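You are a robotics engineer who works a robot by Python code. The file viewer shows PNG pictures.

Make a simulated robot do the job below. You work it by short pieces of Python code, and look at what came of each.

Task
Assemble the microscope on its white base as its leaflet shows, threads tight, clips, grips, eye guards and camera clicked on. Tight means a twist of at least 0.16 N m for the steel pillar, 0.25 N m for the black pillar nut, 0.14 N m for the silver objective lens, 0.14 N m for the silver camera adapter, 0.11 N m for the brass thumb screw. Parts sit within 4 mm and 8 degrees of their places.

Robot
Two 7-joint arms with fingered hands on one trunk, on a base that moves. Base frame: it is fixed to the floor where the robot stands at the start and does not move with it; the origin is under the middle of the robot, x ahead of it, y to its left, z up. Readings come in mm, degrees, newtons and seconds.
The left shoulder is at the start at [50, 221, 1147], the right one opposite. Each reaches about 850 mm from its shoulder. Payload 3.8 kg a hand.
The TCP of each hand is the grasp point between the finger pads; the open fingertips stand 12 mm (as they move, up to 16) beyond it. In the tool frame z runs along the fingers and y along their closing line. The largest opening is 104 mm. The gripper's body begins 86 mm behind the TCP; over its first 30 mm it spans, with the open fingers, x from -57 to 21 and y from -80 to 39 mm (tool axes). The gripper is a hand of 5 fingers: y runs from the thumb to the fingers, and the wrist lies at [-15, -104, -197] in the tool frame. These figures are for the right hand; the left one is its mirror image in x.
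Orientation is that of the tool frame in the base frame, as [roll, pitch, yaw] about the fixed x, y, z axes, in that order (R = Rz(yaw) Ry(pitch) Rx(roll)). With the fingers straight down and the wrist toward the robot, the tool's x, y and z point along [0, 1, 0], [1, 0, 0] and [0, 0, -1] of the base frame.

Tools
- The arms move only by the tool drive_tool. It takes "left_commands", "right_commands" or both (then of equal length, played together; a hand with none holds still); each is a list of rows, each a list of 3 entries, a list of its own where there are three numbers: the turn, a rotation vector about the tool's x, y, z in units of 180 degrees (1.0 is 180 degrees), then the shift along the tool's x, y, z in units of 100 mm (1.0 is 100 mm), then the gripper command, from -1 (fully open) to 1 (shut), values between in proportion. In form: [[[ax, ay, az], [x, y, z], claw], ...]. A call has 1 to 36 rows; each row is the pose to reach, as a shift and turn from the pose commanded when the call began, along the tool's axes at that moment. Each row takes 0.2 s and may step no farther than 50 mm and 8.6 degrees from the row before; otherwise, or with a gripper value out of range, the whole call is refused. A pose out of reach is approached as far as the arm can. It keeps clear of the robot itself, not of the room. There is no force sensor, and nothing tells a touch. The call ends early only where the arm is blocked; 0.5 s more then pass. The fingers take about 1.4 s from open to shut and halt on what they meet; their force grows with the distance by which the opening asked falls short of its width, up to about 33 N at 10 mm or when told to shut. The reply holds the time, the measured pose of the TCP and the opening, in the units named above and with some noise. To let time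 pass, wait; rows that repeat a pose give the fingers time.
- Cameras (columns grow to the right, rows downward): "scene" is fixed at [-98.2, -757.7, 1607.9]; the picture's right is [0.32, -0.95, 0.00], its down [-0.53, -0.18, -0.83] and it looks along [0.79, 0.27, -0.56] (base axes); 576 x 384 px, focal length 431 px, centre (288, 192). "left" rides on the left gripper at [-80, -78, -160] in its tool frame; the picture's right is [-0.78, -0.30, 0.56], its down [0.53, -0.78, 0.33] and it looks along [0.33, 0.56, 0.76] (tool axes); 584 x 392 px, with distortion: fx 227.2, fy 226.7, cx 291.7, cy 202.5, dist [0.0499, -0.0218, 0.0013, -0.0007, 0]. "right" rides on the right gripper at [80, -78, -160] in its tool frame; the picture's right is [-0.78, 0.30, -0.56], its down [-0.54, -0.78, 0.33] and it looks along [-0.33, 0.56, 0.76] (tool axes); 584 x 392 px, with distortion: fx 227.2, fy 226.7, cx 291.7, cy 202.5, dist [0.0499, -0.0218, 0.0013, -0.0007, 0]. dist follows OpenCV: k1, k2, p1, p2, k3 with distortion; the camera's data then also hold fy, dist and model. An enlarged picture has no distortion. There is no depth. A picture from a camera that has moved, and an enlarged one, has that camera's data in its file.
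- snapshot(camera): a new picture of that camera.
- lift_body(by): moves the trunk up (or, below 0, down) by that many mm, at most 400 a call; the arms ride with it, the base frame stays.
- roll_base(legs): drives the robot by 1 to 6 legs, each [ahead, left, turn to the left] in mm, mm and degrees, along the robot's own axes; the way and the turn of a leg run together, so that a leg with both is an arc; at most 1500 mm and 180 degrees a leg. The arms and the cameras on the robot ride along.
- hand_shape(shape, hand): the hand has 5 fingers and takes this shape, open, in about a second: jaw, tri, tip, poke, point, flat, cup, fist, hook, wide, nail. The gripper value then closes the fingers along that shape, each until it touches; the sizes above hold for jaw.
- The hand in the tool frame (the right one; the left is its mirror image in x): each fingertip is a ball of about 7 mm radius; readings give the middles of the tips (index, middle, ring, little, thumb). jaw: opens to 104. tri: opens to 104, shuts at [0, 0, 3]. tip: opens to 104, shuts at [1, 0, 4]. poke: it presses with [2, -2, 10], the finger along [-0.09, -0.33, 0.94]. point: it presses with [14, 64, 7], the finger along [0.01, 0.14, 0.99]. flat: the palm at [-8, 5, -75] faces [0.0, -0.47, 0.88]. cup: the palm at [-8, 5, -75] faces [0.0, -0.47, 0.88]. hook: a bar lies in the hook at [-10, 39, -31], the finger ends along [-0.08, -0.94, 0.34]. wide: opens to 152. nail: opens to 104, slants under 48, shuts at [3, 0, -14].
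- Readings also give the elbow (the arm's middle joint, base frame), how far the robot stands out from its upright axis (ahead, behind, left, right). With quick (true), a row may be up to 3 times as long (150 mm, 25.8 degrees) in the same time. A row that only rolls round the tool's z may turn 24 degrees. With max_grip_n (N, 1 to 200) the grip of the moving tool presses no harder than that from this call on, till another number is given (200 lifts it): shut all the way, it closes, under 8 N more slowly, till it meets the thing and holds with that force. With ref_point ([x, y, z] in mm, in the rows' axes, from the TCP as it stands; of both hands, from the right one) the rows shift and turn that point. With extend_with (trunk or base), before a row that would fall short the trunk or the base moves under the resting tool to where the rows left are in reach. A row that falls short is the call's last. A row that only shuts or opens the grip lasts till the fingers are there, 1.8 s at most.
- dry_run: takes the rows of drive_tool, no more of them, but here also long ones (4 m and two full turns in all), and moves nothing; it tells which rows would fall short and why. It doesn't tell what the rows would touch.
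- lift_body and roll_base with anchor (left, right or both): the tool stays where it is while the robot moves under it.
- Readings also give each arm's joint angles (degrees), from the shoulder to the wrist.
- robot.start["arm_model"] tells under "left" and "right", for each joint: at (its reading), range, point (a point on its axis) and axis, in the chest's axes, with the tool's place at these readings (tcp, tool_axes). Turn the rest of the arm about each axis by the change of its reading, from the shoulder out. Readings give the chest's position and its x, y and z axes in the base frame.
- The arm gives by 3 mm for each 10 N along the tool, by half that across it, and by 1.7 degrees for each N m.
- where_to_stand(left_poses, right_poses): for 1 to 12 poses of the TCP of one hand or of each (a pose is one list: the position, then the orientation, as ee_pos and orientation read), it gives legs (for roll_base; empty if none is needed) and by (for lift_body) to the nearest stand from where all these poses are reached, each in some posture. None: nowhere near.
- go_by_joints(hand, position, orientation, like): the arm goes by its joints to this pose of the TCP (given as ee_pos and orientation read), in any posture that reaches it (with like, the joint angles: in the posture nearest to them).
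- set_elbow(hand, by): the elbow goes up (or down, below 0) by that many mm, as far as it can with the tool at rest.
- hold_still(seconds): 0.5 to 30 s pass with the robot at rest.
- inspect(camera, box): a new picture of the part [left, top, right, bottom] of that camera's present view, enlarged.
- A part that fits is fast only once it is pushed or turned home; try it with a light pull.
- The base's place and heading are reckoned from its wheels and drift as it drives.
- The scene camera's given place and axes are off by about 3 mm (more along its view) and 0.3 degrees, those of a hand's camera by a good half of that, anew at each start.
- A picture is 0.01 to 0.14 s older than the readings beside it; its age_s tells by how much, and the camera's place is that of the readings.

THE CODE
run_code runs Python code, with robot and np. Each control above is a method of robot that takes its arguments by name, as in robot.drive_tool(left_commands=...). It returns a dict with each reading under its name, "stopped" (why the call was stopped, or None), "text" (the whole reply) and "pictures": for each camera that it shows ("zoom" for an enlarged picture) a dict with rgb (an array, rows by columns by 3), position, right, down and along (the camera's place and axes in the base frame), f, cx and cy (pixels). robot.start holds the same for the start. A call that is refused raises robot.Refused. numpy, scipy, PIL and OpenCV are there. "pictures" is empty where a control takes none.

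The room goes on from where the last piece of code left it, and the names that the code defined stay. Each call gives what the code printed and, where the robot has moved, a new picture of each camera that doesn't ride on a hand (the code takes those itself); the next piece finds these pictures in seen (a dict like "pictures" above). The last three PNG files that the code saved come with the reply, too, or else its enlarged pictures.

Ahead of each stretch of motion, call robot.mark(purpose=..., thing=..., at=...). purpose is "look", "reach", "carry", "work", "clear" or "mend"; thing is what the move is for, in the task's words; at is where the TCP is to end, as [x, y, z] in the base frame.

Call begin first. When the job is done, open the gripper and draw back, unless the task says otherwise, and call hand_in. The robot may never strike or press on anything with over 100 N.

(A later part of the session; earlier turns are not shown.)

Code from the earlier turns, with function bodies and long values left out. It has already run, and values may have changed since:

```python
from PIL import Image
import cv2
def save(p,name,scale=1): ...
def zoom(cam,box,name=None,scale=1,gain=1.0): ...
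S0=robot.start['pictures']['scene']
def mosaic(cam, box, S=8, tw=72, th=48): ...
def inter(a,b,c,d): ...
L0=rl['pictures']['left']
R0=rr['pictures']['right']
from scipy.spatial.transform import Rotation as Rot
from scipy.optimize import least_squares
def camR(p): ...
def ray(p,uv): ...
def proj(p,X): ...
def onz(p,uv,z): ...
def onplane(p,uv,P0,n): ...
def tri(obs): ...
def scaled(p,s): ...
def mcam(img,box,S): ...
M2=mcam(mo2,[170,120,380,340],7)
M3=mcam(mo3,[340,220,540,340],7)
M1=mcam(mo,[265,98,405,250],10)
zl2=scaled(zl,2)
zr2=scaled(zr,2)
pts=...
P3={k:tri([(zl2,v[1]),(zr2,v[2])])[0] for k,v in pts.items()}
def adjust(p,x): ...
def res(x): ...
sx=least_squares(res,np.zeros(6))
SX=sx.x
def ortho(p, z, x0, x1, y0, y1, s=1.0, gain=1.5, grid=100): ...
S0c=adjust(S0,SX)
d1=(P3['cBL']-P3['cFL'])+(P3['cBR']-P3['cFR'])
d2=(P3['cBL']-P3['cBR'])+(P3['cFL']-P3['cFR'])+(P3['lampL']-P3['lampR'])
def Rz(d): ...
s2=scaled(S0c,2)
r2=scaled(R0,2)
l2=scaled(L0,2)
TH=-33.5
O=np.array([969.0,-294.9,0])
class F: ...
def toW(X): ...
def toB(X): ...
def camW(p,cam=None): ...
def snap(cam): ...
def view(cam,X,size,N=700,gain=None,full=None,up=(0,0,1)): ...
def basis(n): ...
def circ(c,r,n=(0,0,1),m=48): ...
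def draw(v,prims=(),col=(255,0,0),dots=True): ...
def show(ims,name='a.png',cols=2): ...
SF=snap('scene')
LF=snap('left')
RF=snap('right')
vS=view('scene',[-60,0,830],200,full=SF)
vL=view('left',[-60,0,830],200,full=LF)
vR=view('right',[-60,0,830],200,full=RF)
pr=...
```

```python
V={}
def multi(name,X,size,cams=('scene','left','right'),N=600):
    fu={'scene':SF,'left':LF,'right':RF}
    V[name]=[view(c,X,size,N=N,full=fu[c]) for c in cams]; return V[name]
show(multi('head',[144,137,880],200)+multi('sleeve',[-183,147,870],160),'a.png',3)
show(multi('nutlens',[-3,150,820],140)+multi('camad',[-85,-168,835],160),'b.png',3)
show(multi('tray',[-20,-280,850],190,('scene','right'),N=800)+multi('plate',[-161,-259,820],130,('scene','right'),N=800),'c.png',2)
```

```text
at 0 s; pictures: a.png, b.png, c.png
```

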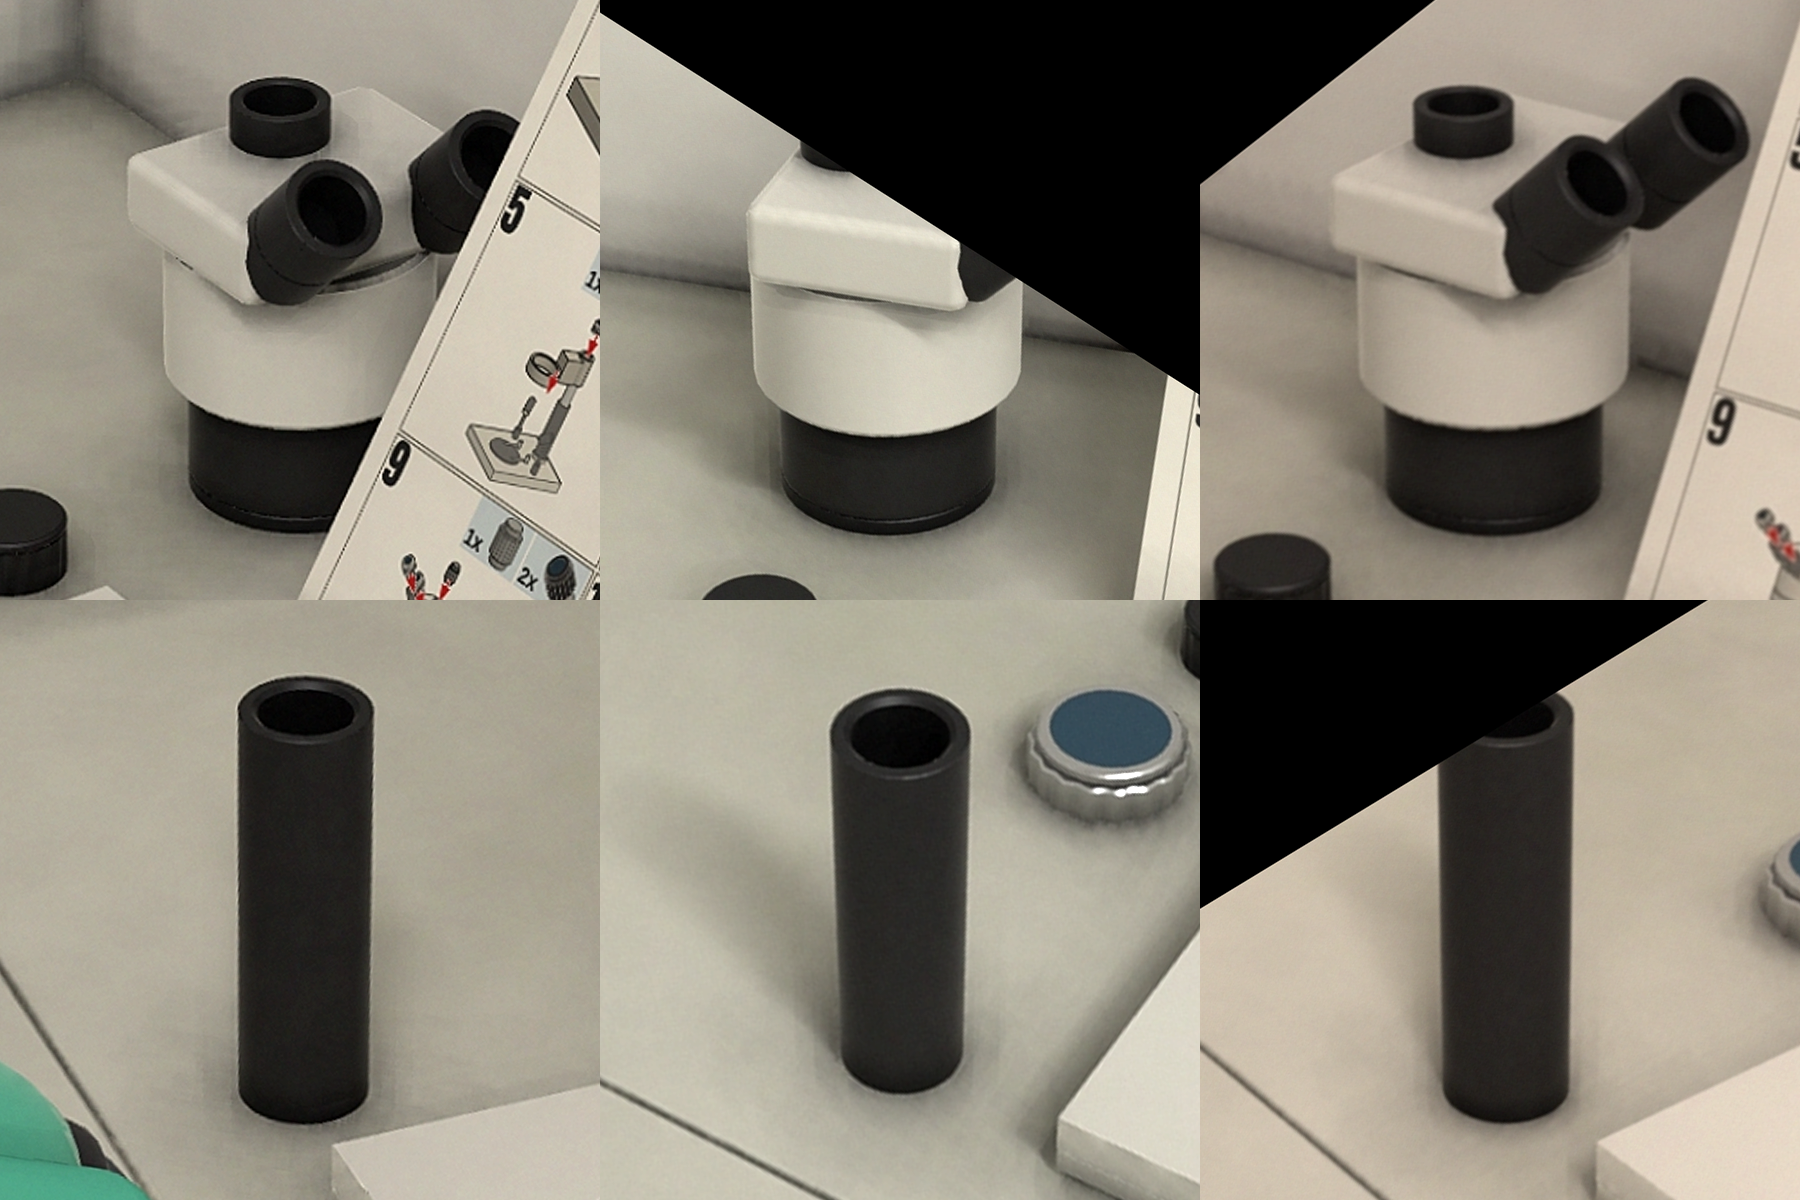

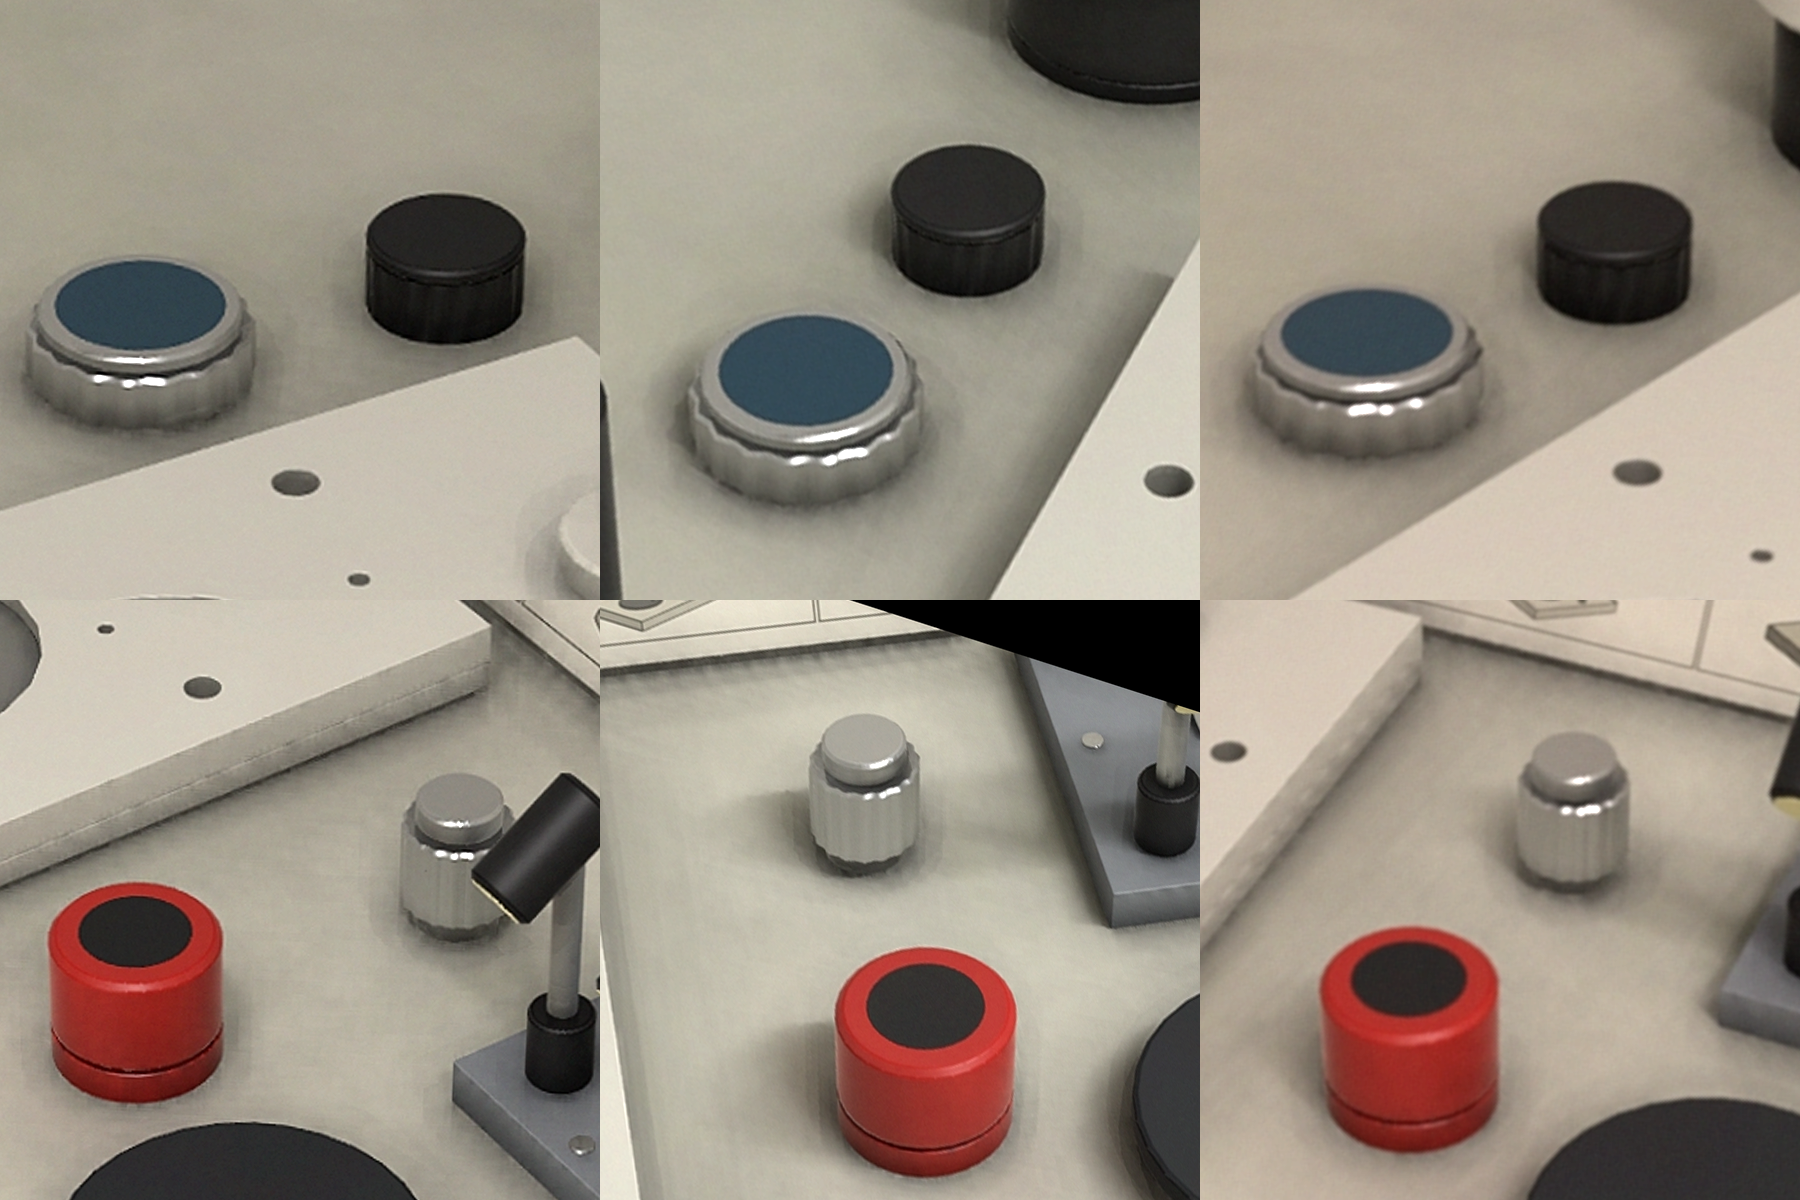

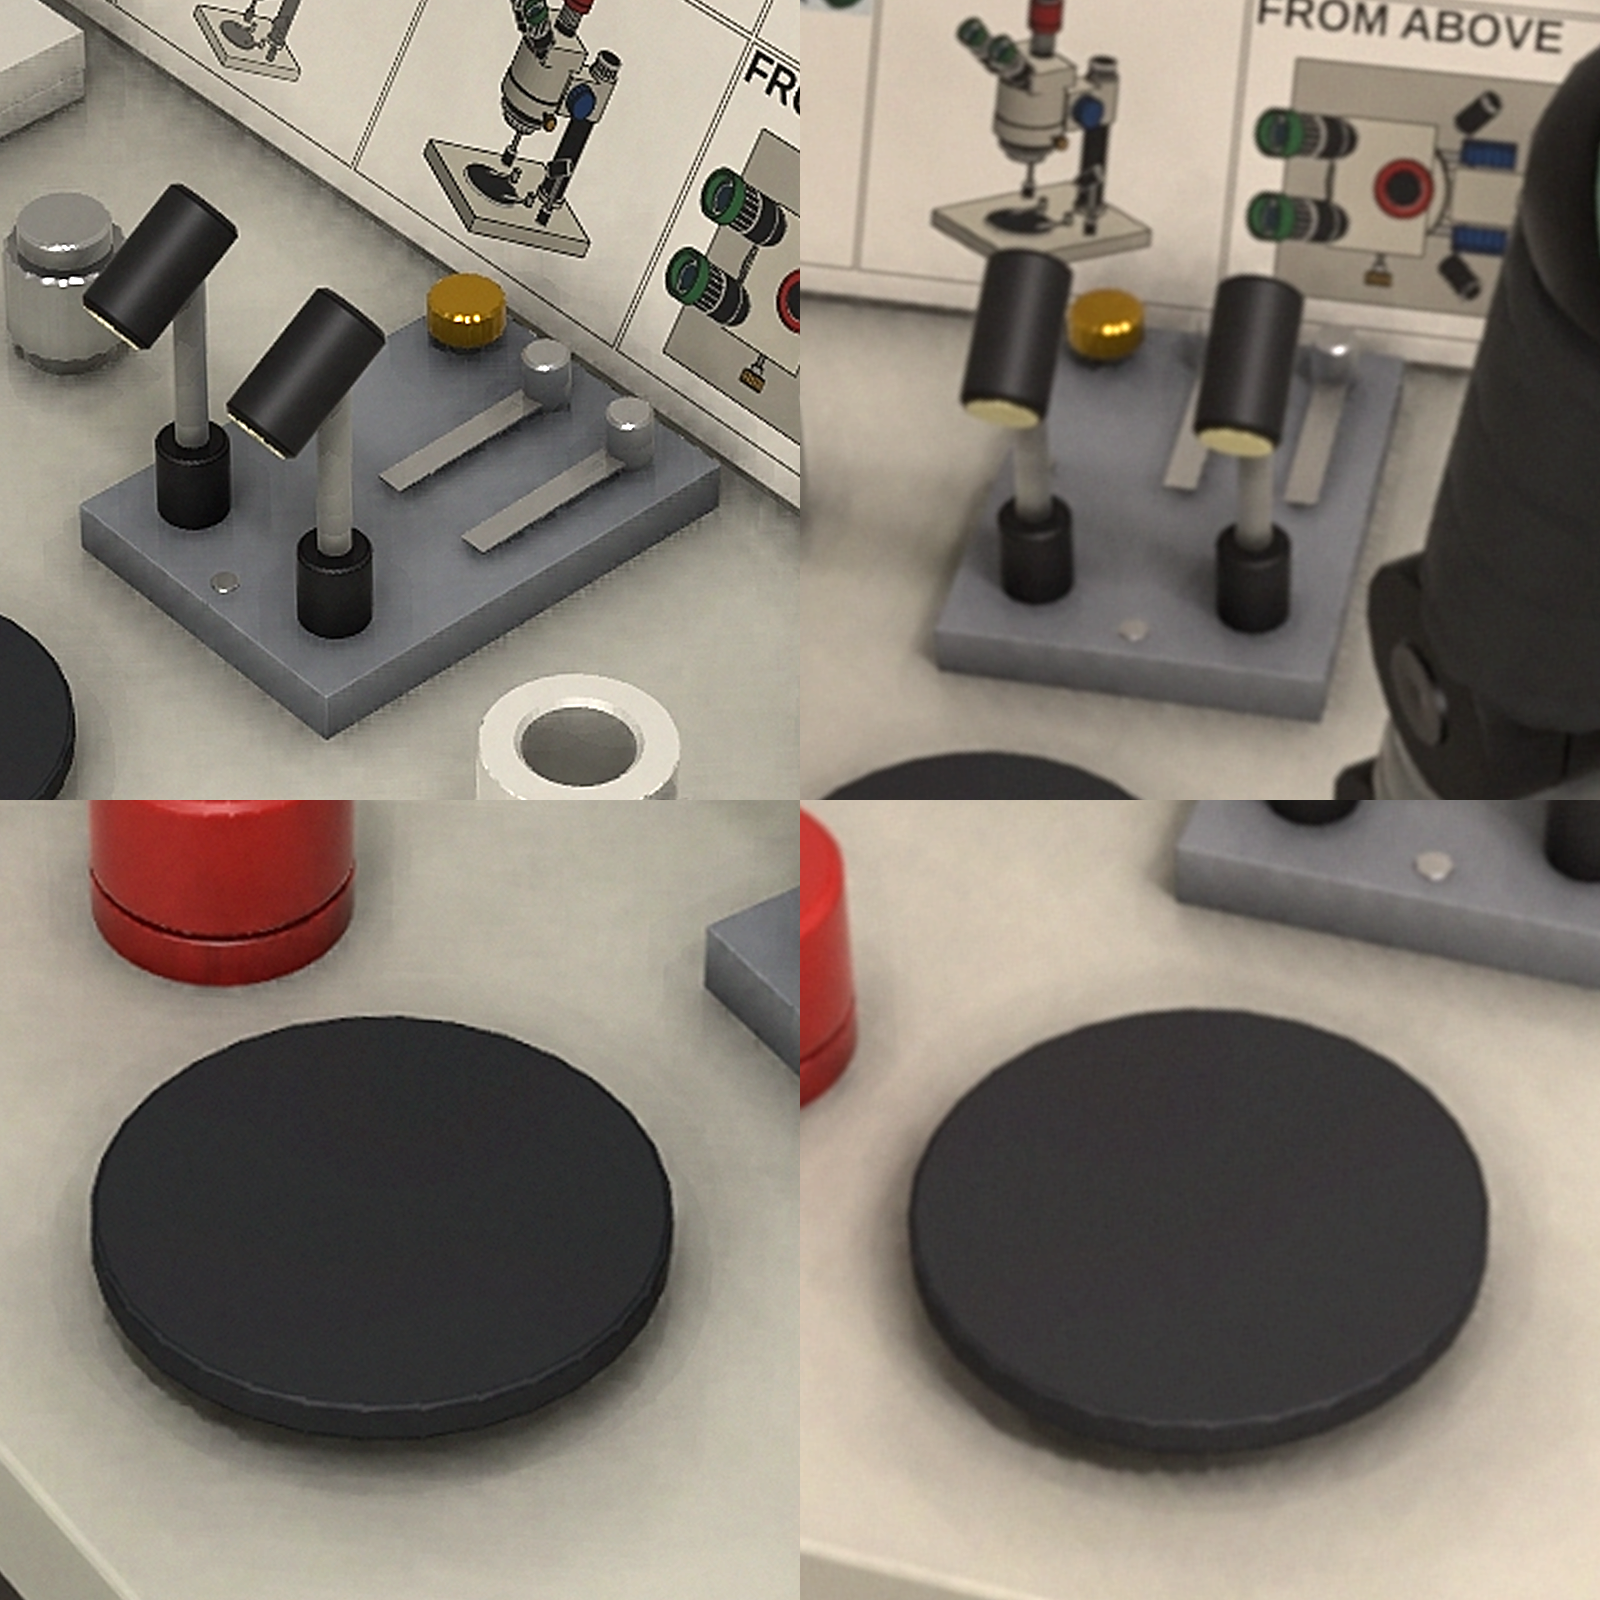

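```python
obs={}
def add(k,name,*uvs):
    obs[k]=[(v,uv) for v,uv in zip(V[name],uvs) if uv is not None]
add('port','head',(280,100),None,(264,104)); add('tubeA','head',(334,207),None,(398,182))
add('sleeve','sleeve',(306,111),(301,135))
add('nut','nutlens',(446,236),(368,192),(415,221)); add('lens','nutlens',(141,304),(206,369),(167,332))
add('lampLh','nutlens',(296,482),(569,481),(437,472))
add('cam','camad',(135.5,331),(326,406),(209,378)); add('adapter','camad',(459,199),(264,141),(375,158))
add('pin','tray',(225,581),(333,628)); add('tFL','tray',(81,512),(137,622)); add('tFR','tray',(327,698),(524,678)); add('brass','tray',(466,296),(307,311))
add('plate','plate',(382,412),(399,415))
cs=dict(camW(M2,'scene'),cam='scene'); cl=dict(camW(zl2),cam='left'); cr=dict(camW(zr2),cam='right')
for k,v in pts.items():
    if k!='lens': obs[k]=[(cs,v[0]),(cl,v[1]),(cr,v[2])]
def bres(x,pr=False):
    c={'scene':x[:6],'left':x[6:12],'right':x[12:]}; r=[]
    for k,o in obs.items():
        oo=[(adjust(v,c[v['cam']]),uv) for v,uv in o]; X,e=tri(oo)
        if pr: print(k,X,e)
        for v,uv in oo:
            o_,d=ray(v,uv); r+=list(np.cross(X-o_,d)/0.25)
    return np.r_[r,x[:3]/5,x[3:6]/.5,x[6:9]/1.0,x[9:12]/.1,x[12:15]/1.0,x[15:]/.1]
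bx=least_squares(bres,np.zeros(18)).x; print(bx.reshape(3,6)); _=bres(bx,True)
show(multi('arm',[-60,-480,840],240,('scene',),N=900)+multi('pillar',[13,-415,915],260,('scene',),N=900),'a.png')
show(multi('eye',[150,-505,835],130,('scene',))+multi('eye2',[169,-736,835],90,('scene',))+multi('g1',[48,-471,818],70,('scene',))+multi('k1',[24,-561,818],70,('scene',))+multi('g2',[185,-612,818],70,('scene',))+multi('ptop',[13,-415,1020],70,('scene',)),'b.png',3)
```

```text
[[-0.69 10.13 -1.82 -0.29 -0.2  -0.12]
 [-0.32  0.36  0.28  0.01  0.02 -0.04]
 [ 0.34 -0.76 -0.21  0.   -0.    0.03]]
port [148.21 154.15 944.39] [0.08 0.08]
tubeA [117.43  80.64 944.63] [0.24 0.24]
sleeve [-178.76  149.63  923.28] [0.16 0.16]
nut [ 37.48 149.42 824.25] [0.11 0.21 0.14]
lens [-39.21 157.68 824.05] [0.08 0.02 0.1 ]
lampLh [-48.96  68.13 829.52] [0.02 0.1  0.08]
cam [-134.76 -165.14  845.81] [0.19 0.24 0.25]
adapter [ -33.02 -168.01  847.1 ] [0.28 0.19 0.42]
pin [ -71.59 -274.91  821.61] [0.07 0.07]
tFL [ -78.95 -230.61  820.47] [1.49 1.49]
tFR [ -79.85 -320.83  821.29] [0.21 0.21]
brass [  30.95 -246.23  836.17] [0.24 0.24]
plate [-165.97 -260.87  822.68] [0.48 0.48]
lampL [-49.22  68.04 829.91] [0.23 0.38 0.16]
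clipL [-55.73  28.47 829.5 ] [0.08 0.09 0.13]
clipR [-55.61 -27.02 829.66] [0.16 0.12 0.13]
lampR [-48.83 -66.67 829.96] [0.19 0.21 0.16]
cFL [-194.44   89.82  827.96] [0.44 0.2  0.24]
cBL [ 37.32  89.87 829.14] [0.51 0.08 0.47]
cBR [ 36.58 -88.27 829.52] [0.48 0.21 0.55]
cFR [-193.99  -88.04  829.03] [0.92 0.39 1.  ]
stud [  1.67   0.43 853.13] [0.48 0.29 0.26]
at 0 s; pictures: a.png, b.png
```

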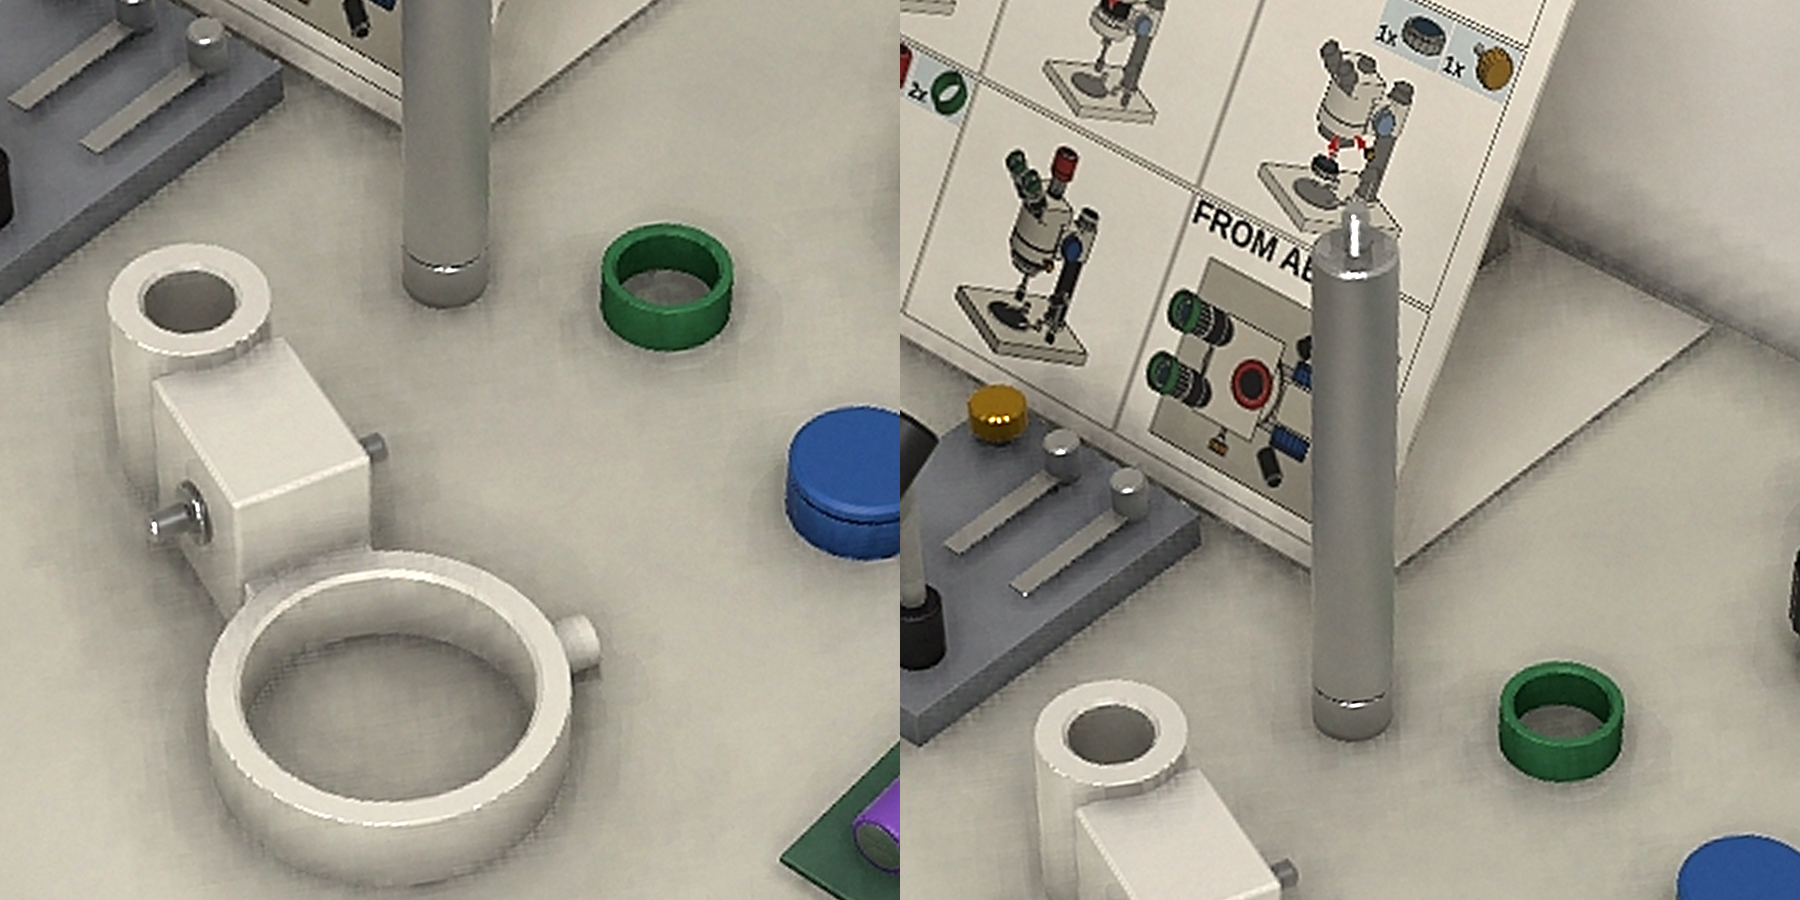

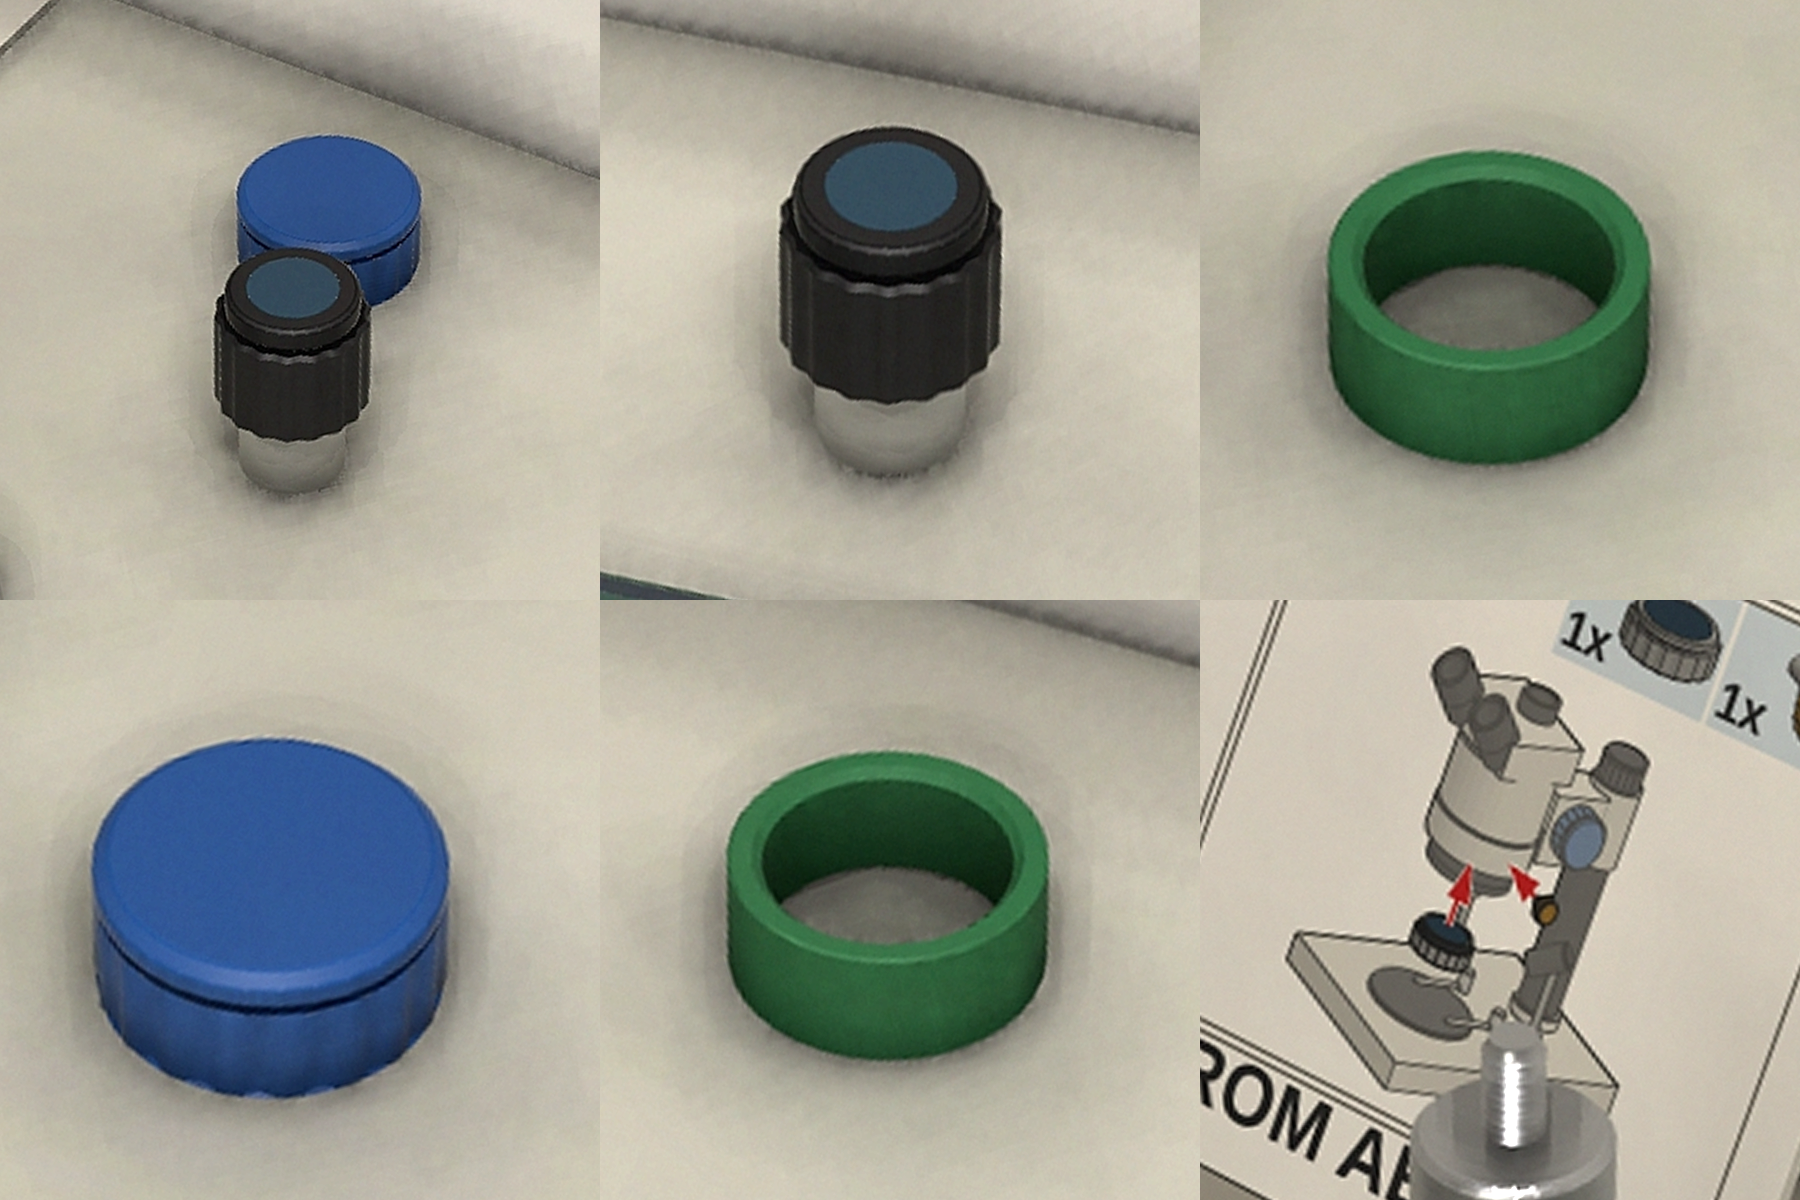

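```python
SC2=bx[:6].copy()
_camW=camW
def camW(p,cam=None):
    q=_camW(p,cam)
    if cam=='scene': q=adjust(q,SC2)
    return q
VV={k:[adjust(v,{'scene':bx[:6],'left':bx[6:12],'right':bx[12:]}[v['cam']]) for v in vs] for k,vs in V.items()}
def rcirc(v,uv,c,r,n=(0,0,1)):
    P=circ(c,r,n,m=360); q=proj(v,P); d=np.linalg.norm(q-np.array(uv),axis=1); i=int(np.argmin(d[:-1]))
    t=q[i+1]-q[i-1 if i else -2]; t/=np.linalg.norm(t)+1e-9; e=np.array(uv)-q[i]
    return (t[0]*e[1]-t[1]*e[0])*np.linalg.norm(np.array(c)-v['position'])/v['f']
def rsil(v,uv,c,r,n=(0,0,1)):
    o,d=ray(v,uv); m=np.cross(d,n); m/=np.linalg.norm(m); return abs((np.array(c)-o)@m)-r
def fitcyl(items,init,fix=(),pr=True,name=''):
    """items: (view,uv,zkey or None,rkey or None). zkey None -> silhouette; rkey None -> centre point"""
    ks=[k for k in init if k not in fix]
    def f(x):
        p=dict(init); p.update(zip(ks,x)); r=[]
        for v,uv,zk,rk in items:
            if zk is None: r.append(rsil(v,uv,[p['a'],p['b'],850],p[rk]))
            elif rk is None:
                c=np.array([p['a'],p['b'],p[zk]]); r+=list((proj(v,c)-np.array(uv))*np.linalg.norm(c-v['position'])/v['f'])
            else: r.append(rcirc(v,uv,[p['a'],p['b'],p[zk]],p[rk]))
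        return np.r_[r,1e-3*(x-np.array([init[k] for k in ks]))]
    s=least_squares(f,[init[k] for k in ks],diff_step=None,x_scale=1.0); p=dict(init); p.update(zip(ks,s.x))
    if pr: print(name,{k:round(float(x),1) for k,x in p.items()},'rms %.2f'%np.sqrt(np.mean(s.fun[:-len(ks)]**2)))
    return p
s,l,r=VV['sleeve']
fitcyl([(s,(306,111),'zt',None),(l,(301,135),'zt',None),(s,(238,120),None,'r'),(s,(374,120),None,'r'),(s,(239,490),None,'r'),(s,(368,490),None,'r'),(l,(231,140),None,'r'),(l,(370,140),None,'r'),(r,(243,490),None,'r'),(r,(368,490),None,'r'),(s,(303,523),'zb','r'),(l,(302,493),'zb','r'),(r,(306,522),'zb','r'),(s,(258,111),'zt','ri'),(s,(354,111),'zt','ri')],dict(a=-179,b=150,zt=923,zb=808,r=17,ri=12),name='sleeve')
s,l,r=VV['nutlens']
fitcyl([(s,(446,236),'zt',None),(l,(368,192),'zt',None),(r,(415,221),'zt',None),(s,(366,260),None,'r'),(s,(526,260),None,'r'),(l,(291,210),None,'r'),(l,(446,210),None,'r'),(s,(445,343),'zb','r'),(l,(368,296),'zb','r'),(r,(414,323),'zb','r')],dict(a=37,b=150,zt=823,zb=808,r=17),name='nut')
fitcyl([(s,(141,304),'zt',None),(l,(206,369),'zt',None),(r,(167,332),'zt',None),(s,(26,350),None,'r'),(s,(256,350),None,'r'),(l,(88,410),None,'r'),(l,(325,410),None,'r'),(s,(141,428),'zb','r'),(l,(206,505),'zb','r'),(r,(167,458),'zb','r'),(l,(101,375),'zt','r2'),(l,(311,375),'zt','r2'),(l,(206,462),'z2','r'),(s,(141,384),'z2','r')],dict(a=-39,b=157,zt=823,zb=808,r=25,r2=22,z2=818),name='lens')
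s,l,r=VV['camad']
fitcyl([(s,(135.5,331),'zt',None),(l,(326,406),'zt',None),(r,(209,378),'zt',None),(s,(49,350),None,'r'),(s,(223,350),None,'r'),(l,(235,420),None,'r'),(l,(417,420),None,'r'),(s,(137,502),'zb','r'),(l,(326,576),'zb','r'),(r,(212,553),'zb','r')],dict(a=-135,b=-165,zt=846,zb=808,r=22),name='camera')
fitcyl([(s,(459,199),'zt',None),(l,(264,141),'zt',None),(r,(375,158),'zt',None),(s,(401,260),None,'r'),(l,(208,180),None,'r'),(l,(320,180),None,'r'),(r,(318,200),None,'r'),(r,(431,200),None,'r'),(l,(221,145),None,'r2'),(l,(307,145),None,'r2'),(l,(264,276),'zb','r2'),(l,(264,264),'z1','r'),(l,(264,195),'z2','r'),(s,(459,253),'z2','r'),(s,(459,328),'z1','r')],dict(a=-33,b=-168,zt=846,zb=808,r=15,r2=12,z1=814,z2=838),name='adapter')
s,l,r=VV['head']
fitcyl([(s,(189,460),None,'r'),(l,(183,470),None,'r'),(l,(396,470),None,'r'),(r,(186,470),None,'r'),(r,(401,470),None,'r'),(l,(289,534),'zb','r'),(r,(293,534),'zb','r'),(s,(305,532),'zb','r'),(l,(155,370),None,'R'),(l,(421,370),None,'R'),(r,(159,350),None,'R'),(r,(429,350),None,'R'),(s,(164,350),None,'R'),(l,(289,436),'z1','R'),(r,(293,429),'z1','R'),(s,(300,430),'z1','R')],dict(a=144,b=137,zb=808,r=36,R=44,z1=848),name='head')
s,r=VV['plate']
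fitcyl([(s,(91,415),None,'r'),(s,(673,415),None,'r'),(r,(109,415),None,'r'),(r,(689,415),None,'r'),(s,(382,216),'zt','r'),(r,(399,208),'zt','r'),(s,(382,612),'zt','r'),(r,(399,624),'zt','r'),(s,(382,640),'zb','r'),(r,(399,650),'zb','r')],dict(a=-166,b=-261,zt=822,zb=816,r=46),name='plate')
```

```text
sleeve {'a': -178.6, 'b': 149.8, 'zt': 923.1, 'zb': 805.8, 'r': 17.6, 'ri': 12.5} rms 0.10
nut {'a': 37.5, 'b': 149.4, 'zt': 824.3, 'zb': 806.8, 'r': 18.8} rms 0.13
lens {'a': -39.3, 'b': 157.7, 'zt': 824.1, 'zb': 807.2, 'r': 26.7, 'r2': 23.7, 'z2': 819.5} rms 0.13
camera {'a': -134.7, 'b': -165.1, 'zt': 845.8, 'zb': 806.9, 'r': 22.7} rms 0.13
adapter {'a': -32.6, 'b': -167.9, 'zt': 846.8, 'zb': 806.2, 'r': 15.8, 'r2': 12.0, 'z1': 815.0, 'z2': 840.8} rms 0.25
head {'a': 148.3, 'b': 142.4, 'zb': 807.4, 'r': 37.1, 'R': 45.5, 'z1': 851.3} rms 0.21
plate {'a': -165.7, 'b': -260.9, 'zt': 824.0, 'zb': 817.9, 'r': 46.6} rms 0.12
at 0 s; pictures: none, as the robot has not moved
```

```python
ZT=806.4
s,=VV['pillar']
fitcyl([(s,(412,715),None,'r'),(s,(492,715),None,'r'),(s,(411,260),None,'r'),(s,(499,260),None,'r'),(s,(452,740),'zb','r'),(s,(455,277),'zt','r'),(s,(456,208),'zs',None),(s,(452,706),'z1','r')],dict(a=13,b=-415,zb=ZT,zt=990,zs=1005,r=12,z1=820),fix=['zb'],name='pillar')
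s,=VV['eye']
fitcyl([(s,(238,440),None,'r0'),(s,(346,440),None,'r0'),(s,(292,493),'zb','r0'),(s,(215,350),None,'r'),(s,(371,350),None,'r'),(s,(293,287),'zt',None),(s,(292,440),'z1','r'),(s,(293,361),'z2','r'),(s,(224,295),None,'r2'),(s,(362,295),None,'r2')],dict(a=130,b=-513,zb=ZT,zt=860,r0=11,r=16,r2=14,z1=825,z2=850),fix=['zb'],name='eye1')
fitcyl([(s,(237,200),None,'r'),(s,(421,200),None,'r'),(s,(329,193),'zt',None),(s,(385,298),'zb','r'),(s,(405,285),'zb','r')],dict(a=193,b=-487,zb=ZT,zt=825,r=20),fix=['zb'],name='k2')
s,=VV['eye2']
fitcyl([(s,(214,410),None,'r0'),(s,(367,410),None,'r0'),(s,(290,476),'zb','r0'),(s,(179,280),None,'r'),(s,(402,280),None,'r'),(s,(291,186),'zt',None),(s,(290,403),'z1','r'),(s,(291,292),'z2','r'),(s,(192,195),None,'r2'),(s,(390,195),None,'r2')],dict(a=169,b=-736,zb=ZT,zt=860,r0=11,r=16,r2=14,z1=825,z2=850),fix=['zb'],name='eye2')
s,=VV['g1']
fitcyl([(s,(128,300),None,'r'),(s,(449,300),None,'r'),(s,(289,464),'zb','r'),(s,(289,259),'zt',None),(s,(163,268),'zi','ri'),(s,(416,268),'zi','ri'),(s,(289,180),'zi','ri')],dict(a=48,b=-471,zb=ZT,zt=820,r=18,ri=14,zi=819),fix=['zb'],name='g1')
s,=VV['g2']
fitcyl([(s,(127,300),None,'r'),(s,(449,300),None,'r'),(s,(288,460),'zb','r'),(s,(288,256),'zt',None)],dict(a=185,b=-612,zb=ZT,zt=820,r=18),fix=['zb'],name='g2')
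s,=VV['k1']
fitcyl([(s,(92,290),None,'r'),(s,(450,290),None,'r'),(s,(272,499),'zb','r'),(s,(271,256),'zt',None)],dict(a=24,b=-561,zb=ZT,zt=825,r=20),fix=['zb'],name='k1')
s,=VV['arm']
fitcyl([(s,(206,710),None,'r'),(s,(572,700),None,'r'),(s,(390,885),'zb','r'),(s,(390,549),'zt','r'),(s,(390,824),'zt','r'),(s,(243,700),'zi','ri'),(s,(537,700),'zi','ri'),(s,(390,634),'zb','ri'),(s,(390,581),'zi','ri')],dict(a=-123,b=-512,zb=ZT,zt=830,r=46,ri=37,zi=829),fix=['zb'],name='ring')
for z in (860,864,868,872,876): 
    print(z,'tube',onz(s,(189,299),z),'blk',[onz(s,uv,z-4)[:2] for uv in [(157,381),(281,338),(367,455),(237,505)]])
s,r=VV['tray']
for n,a,b in [('lamp1base',(194,443),(235,514)),('lamp2base',(335,551),(453,541)),('lamp1top',(205,205),(231,262)),('lamp2top',(353,311),(463,284)),('lamp1face',(113,325),(202,413)),('lamp2face',(257,436),(435,440)),('clipRtop',(629,411),(536,349)),('clipLtip',(389,485),(380,488)),('clipRtip',(473,547),(501,503)),('tBR',(720,467),(603,362))]:
    print(n,*tri([(s,a),(r,b)]))
print('clipLtop',onz(s,(545,355),837.5),onz(s,(629,411),837.5))
Sw=camW(scaled(S0,2),'scene'); Rw=camW(scaled(R0,2),'right')
print('leafTL',*tri([(Sw,(606.5,203.5)),(Rw,(721,22))]),'TR',*tri([(Sw,(811,301)),(Rw,(855,255))]),'BL',*tri([(Sw,(536,367)),(Rw,(567,149))]))
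print([onz(Sw,uv,ZT) for uv in [(722,495),(802,451),(402,470),(670,767),(0,645),(497,257),(275,326),(1100,640),(891,580),(770,670),(703,737)]])
```

```text
pillar {'a': 18.8, 'b': -408.6, 'zb': 806.4, 'zt': 981.6, 'zs': 996.1, 'r': 12.3, 'z1': 820.5} rms 0.09
eye1 {'a': 134.3, 'b': -509.5, 'zb': 806.4, 'zt': 854.5, 'r0': 11.7, 'r': 16.6, 'r2': 14.6, 'z1': 826.1, 'z2': 848.3} rms 0.03
k2 {'a': 198.6, 'b': -481.1, 'zb': 806.4, 'zt': 823.5, 'r': 20.7} rms 0.05
eye2 {'a': 174.0, 'b': -729.2, 'zb': 806.4, 'zt': 854.9, 'r0': 11.7, 'r': 16.7, 'r2': 14.7, 'z1': 826.4, 'z2': 848.9} rms 0.05
g1 {'a': 51.2, 'b': -464.6, 'zb': 806.4, 'zt': 821.5, 'r': 18.7, 'ri': 14.7, 'zi': 820.5} rms 0.03
g2 {'a': 189.9, 'b': -605.1, 'zb': 806.4, 'zt': 821.4, 'r': 18.8} rms 0.01
k1 {'a': 23.6, 'b': -554.2, 'zb': 806.4, 'zt': 825.4, 'r': 20.8} rms 0.01
ring {'a': -124.7, 'b': -512.2, 'zb': 806.4, 'zt': 830.1, 'r': 46.7, 'ri': 37.6, 'zi': 827.3} rms 0.15
860 tube [ -76.23 -399.05  860.  ] blk [array([-101.9 , -411.17]), array([ -68.31, -425.04]), array([ -86.33, -471.36]), array([-121.63, -457.9 ])]
864 tube [ -79.24 -402.06  864.  ] blk [array([-104.75, -414.1 ]), array([ -71.34, -427.9 ]), array([ -89.27, -473.97]), array([-124.38, -460.58])]
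868 tube [ -82.24 -405.07  868.  ] blk [array([-107.6 , -417.04]), array([ -74.37, -430.76]), array([ -92.2 , -476.58]), array([-127.12, -463.27])]
872 tube [ -85.24 -408.09  872.  ] blk [array([-110.45, -419.97]), array([ -77.4 , -433.61]), array([ -95.14, -479.19]), array([-129.87, -465.95])]
876 tube [ -88.25 -411.1   876.  ] blk [array([-113.31, -422.9 ]), array([ -80.44, -436.47]), array([ -98.07, -481.8 ]), array([-132.62, -468.63])]
lamp1base [ -59.18 -249.44  841.28] [0.25 0.25]
lamp2base [ -59.67 -300.71  841.49] [0.48 0.48]
lamp1top [ -54.18 -249.41  908.84] [0.2 0.2]
lamp2top [ -54.69 -301.26  909.67] [0.33 0.33]
lamp1face [ -81.78 -248.94  887.91] [0.28 0.28]
lamp2face [ -82.43 -300.42  888.09] [0.24 0.24]
clipRtop [  30.1  -305.07  834.58] [1.51 1.51]
clipLtip [ -20.63 -275.66  823.05] [0.07 0.07]
clipRtip [ -20.52 -305.44  822.83] [0.15 0.15]
tBR [  46.62 -320.69  819.31] [0.22 0.22]
clipLtop [  28.85 -277.03  837.5 ] [  29.35 -305.99  837.5 ]
leafTL [ 207.75   38.12 1066.8 ] [0.15 0.15] TR [ 210.33 -372.87 1067.16] [0.37 0.37] BL [ 59.    35.17 815.9 ] [0.49 0.49]
[array([  80.25, -375.03,  806.4 ]), array([ 244.36, -379.32,  806.4 ]), array([-243.47,  -55.51,  806.4 ]), array([-254.91, -627.77,  806.4 ]), array([-753.59,  -50.13,  806.4 ]), array([249.84, 440.12, 806.4 ]), array([-229.07,  449.36,  806.4 ]), array([ 242.23, -816.18,  806.4 ]), array([ 131.12, -613.43,  806.4 ]), array([ -88.2 , -611.15,  806.4 ]), array([-205.36, -624.31,  806.4 ])]
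at 0 s; pictures: none, as the robot has not moved
```

```python
for c in('left','right'):
    ps=[robot.snapshot(camera=c)['pictures'][c] for i in range(4)]
    for p in ps: print(c,p['position'],np.round(np.array(p['along'])*1000,1),np.round(np.array(p['right'])*1000,1))
r=robot.snapshot(camera='left'); print(r.keys())
r=robot.dry_run(left_commands=[[[0,0,0],[0,0,0.5],-1]]); print(r)
def oriB(Rw): return Rot.from_matrix(Rz(F.TH)@Rw).as_euler('xyz',degrees=True)
def Rdown(psi): return Rz(psi)@np.array([[0,1,0],[1,0,0],[0,0,-1.]]).T
def poseB(p,R): return [float(x) for x in np.r_[toB(p),oriB(R)]]
print(poseB([0,0,1000],Rdown(0)))
r=robot.where_to_stand(left_poses=[poseB([148,142,920],Rdown(0))]); print(r)
print(robot.where_to_stand(left_poses=[poseB([148,142,920],Rdown(0)),poseB([19,-409,965],Rdown(-30))],right_poses=[poseB([174,-729,840],Rdown(0))])['text'])
print(robot.where_to_stand(left_poses=[poseB([240,400,830],Rdown(0))],right_poses=[poseB([240,100,830],Rdown(0))])['text'])
```

```text
left [ 472.1  -62.4 1282.5] [ 554.8  334.  -761.9] [-295.6 -776.9 -555.9]
left [ 472.1  -62.4 1282.5] [ 554.8  334.  -761.9] [-295.6 -776.9 -555.9]
left [ 472.1  -62.4 1282.5] [ 554.8  334.  -761.9] [-295.6 -776.9 -555.9]
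left [ 472.1  -62.4 1282.5] [ 554.8  334.  -761.9] [-295.6 -776.9 -555.9]
right [ 251.8 -292.3 1294.1] [ 556.4 -333.9 -760.9] [ 296.9 -775.4  557.3]
right [ 251.8 -292.3 1294.1] [ 556.4 -333.9 -760.9] [ 296.9 -775.4  557.3]
right [ 251.8 -292.3 1294.1] [ 556.4 -333.9 -760.9] [ 296.9 -775.4  557.3]
right [ 251.8 -292.3 1294.1] [ 556.4 -333.9 -760.9] [ 296.9 -775.4  557.3]
dict_keys(['stopped', 'text', 'taken', 'pictures'])
{'stopped': None, 'text': 'every row is in reach\nleft fingertips at the last pose, as now bent (base frame): [[609.0, 12.0, 1070.0], [610.0, 29.0, 1069.0], [611.0, 46.0, 1073.0], [608.0, 61.0, 1092.0], [492.0, 18.0, 1071.0]]', 'every row is in reach': '', 'left fingertips at the last pose, as now bent (base frame)': [[609.0, 12.0, 1070.0], [610.0, 29.0, 1069.0], [611.0, 46.0, 1073.0], [608.0, 61.0, 1092.0], [492.0, 18.0, 1071.0]], 'pictures': {}}
[969.0, -294.9, 1000.0, 180.0, 0.0, 56.5]
{'stopped': None, 'text': 'legs: [[525.0, -300.0, 0.0]]\nby: -100.0', 'legs': [[525.0, -300.0, 0.0]], 'by': -100.0, 'pictures': {}}
legs: [[525.0, -300.0, 0.0], [0.0, 0.0, -15.0]]
by: -100.0
legs: None
by: None
at 0 s; pictures: scene
```

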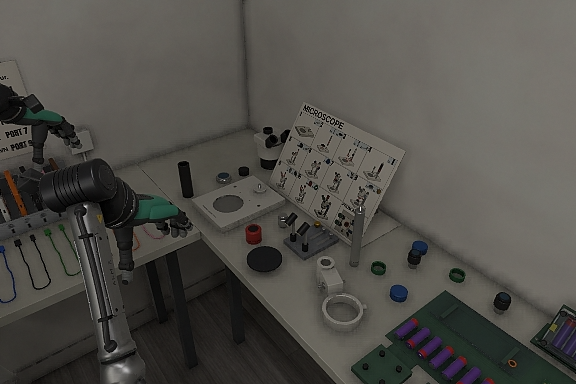

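```python
def wts(l=None,r=None):
    kw={}
    if l: kw['left_poses']=[poseB(*x) for x in l]
    if r: kw['right_poses']=[poseB(*x) for x in r]
    o=robot.where_to_stand(**kw)
    if o['legs'] is None: return None
    x,y,h=ST['robot x, y, heading']; p=np.array([x,y,0.])
    for a,b,t in o['legs']:
        p=p+Rz(h+t/2)@np.array([a,b,0]); h+=t
    return toW(p)[:2],h-F.TH,o['by'],o['legs']
ST=robot.start
for a in (100,200,300,400,500,600): print(a,wts(r=[([a,-600,900],Rdown(0))]))
for b in (200,300,400,500,600): print('b',b,wts(l=[([0,b,900],Rdown(30))]))
AM=robot.start['arm_model']
def fk(side,q):
    m=AM[side]; R=np.eye(3); t=np.zeros(3); pts_=[]; axs=[]
    for i in range(7):
        p=np.array(m['point'][i]); ax=np.array(m['axis'][i]); ax=ax/np.linalg.norm(ax)
        pts_.append(R@p+t); axs.append(R@ax)
        th=np.radians(q[i]-m['at'][i]); K=np.array([[0,-ax[2],ax[1]],[ax[2],0,-ax[0]],[-ax[1],ax[0],0]])
        Ri=np.eye(3)+np.sin(th)*K+(1-np.cos(th))*K@K
        t=t+R@(p-Ri@p); R=R@Ri
    return R@np.array(m['tcp'])+t, R@np.array(m['tool_axes']).T, np.array(pts_), np.array(axs)
for s in('left','right'):
    p,R,P,A=fk(s,ST[s+'_joint angles']); C=np.array(ST['chest axes']).T
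    print(C@p+ST['chest position'],ST[s+'_ee_pos']); print((P-p)@R, A[-1]@R)
    p,R,P,A=fk(s,[0,0,0,0,0,0,0]); print('zero',p,R,P,A)
```

```text
100 (array([-659.02, -352.48]), 33.4, -100.0, [[225.0, -225.0, 0.0]])
200 (array([-555.12, -373.81]), 33.4, 0.0, [[300.0, -300.0, 0.0]])
300 (array([-451.22, -395.14]), 33.4, 0.0, [[375.0, -375.0, 0.0]])
400 (array([-347.32, -416.46]), 33.4, -100.0, [[450.0, -450.0, 0.0]])
500 (array([-347.32, -416.46]), 33.4, -100.0, [[450.0, -450.0, 0.0]])
600 None
b 200 (array([-471.18, -228.62]), 33.4, 0.0, [[450.0, -225.0, 0.0]])
b 300 (array([-471.18, -228.62]), 33.4, -100.0, [[450.0, -225.0, 0.0]])
b 400 (array([-408.56, -187.34]), 33.4, -100.0, [[525.0, -225.0, 0.0]])
b 500 (array([-408.56, -187.34]), 18.4, -100.0, [[525.0, -225.0, 0.0], [0.0, 0.0, -15.0]])
b 600 (array([-304.66, -208.66]), 3.3999999999999986, -100.0, [[600.0, -300.0, 0.0], [0.0, 0.0, -30.0]])
[ 551.11   17.42 1122.33] [551.3, 17.3, 1122.6]
[[ 134.58 -500.8   -24.  ]
 [ 203.58 -500.74  -24.05]
 [ 226.52 -416.93  -12.42]
 [ 257.76 -213.01   -3.11]
 [ 184.7  -158.84  -63.13]
 [  14.98 -104.45 -197.28]
 [  15.    -71.3  -153.38]] [-0.  -0.6 -0.8]
zero [   4.53  206.13 -840.23] [[ 0.   0.8 -0.6]
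 [ 1.  -0.  -0. ]
 [-0.  -0.6 -0.8]] [[  39.7   152.2     0.2 ]
 [  39.71  221.2     0.19]
 [  39.69  221.21  -87.48]
 [  69.37  221.21 -291.85]
 [  39.85  221.22 -396.74]
 [  39.84  221.13 -619.81]
 [  39.87  221.17 -674.82]] [[ 0. -1.  0.]
 [ 1.  0.  0.]
 [-0.  0.  1.]
 [ 0. -1.  0.]
 [-0.  0.  1.]
 [-0. -1.  0.]
 [-0.  0.  1.]]
[ 328.93 -372.34 1133.82] [328.9, -373.3, 1133.4]
[[ 219.83 -278.62  -13.35]
 [ 150.83 -278.63  -13.39]
 [  67.74 -283.79   14.08]
 [-134.35 -277.53   56.25]
 [-113.93 -214.54  -30.41]
 [ -15.   -104.44 -197.29]
 [ -15.03  -71.4  -153.4 ]] [-0.   0.6  0.8]
zero [   4.5  -206.06 -840.26] [[ 0.   0.8 -0.6]
 [ 1.  -0.  -0. ]
 [-0.  -0.6 -0.8]] [[  39.7  -152.      0.2 ]
 [  39.7  -221.      0.3 ]
 [  39.75 -220.93  -87.37]
 [  69.38 -220.98 -291.77]
 [  39.85 -221.05 -396.76]
 [  39.81 -221.05 -619.83]
 [  39.78 -221.07 -674.77]] [[ 0. -1.  0.]
 [-1. -0. -0.]
 [ 0. -0. -1.]
 [ 0. -1.  0.]
 [ 0. -0. -1.]
 [-0. -1.  0.]
 [ 0. -0. -1.]]
at 0 s; pictures: scene
```

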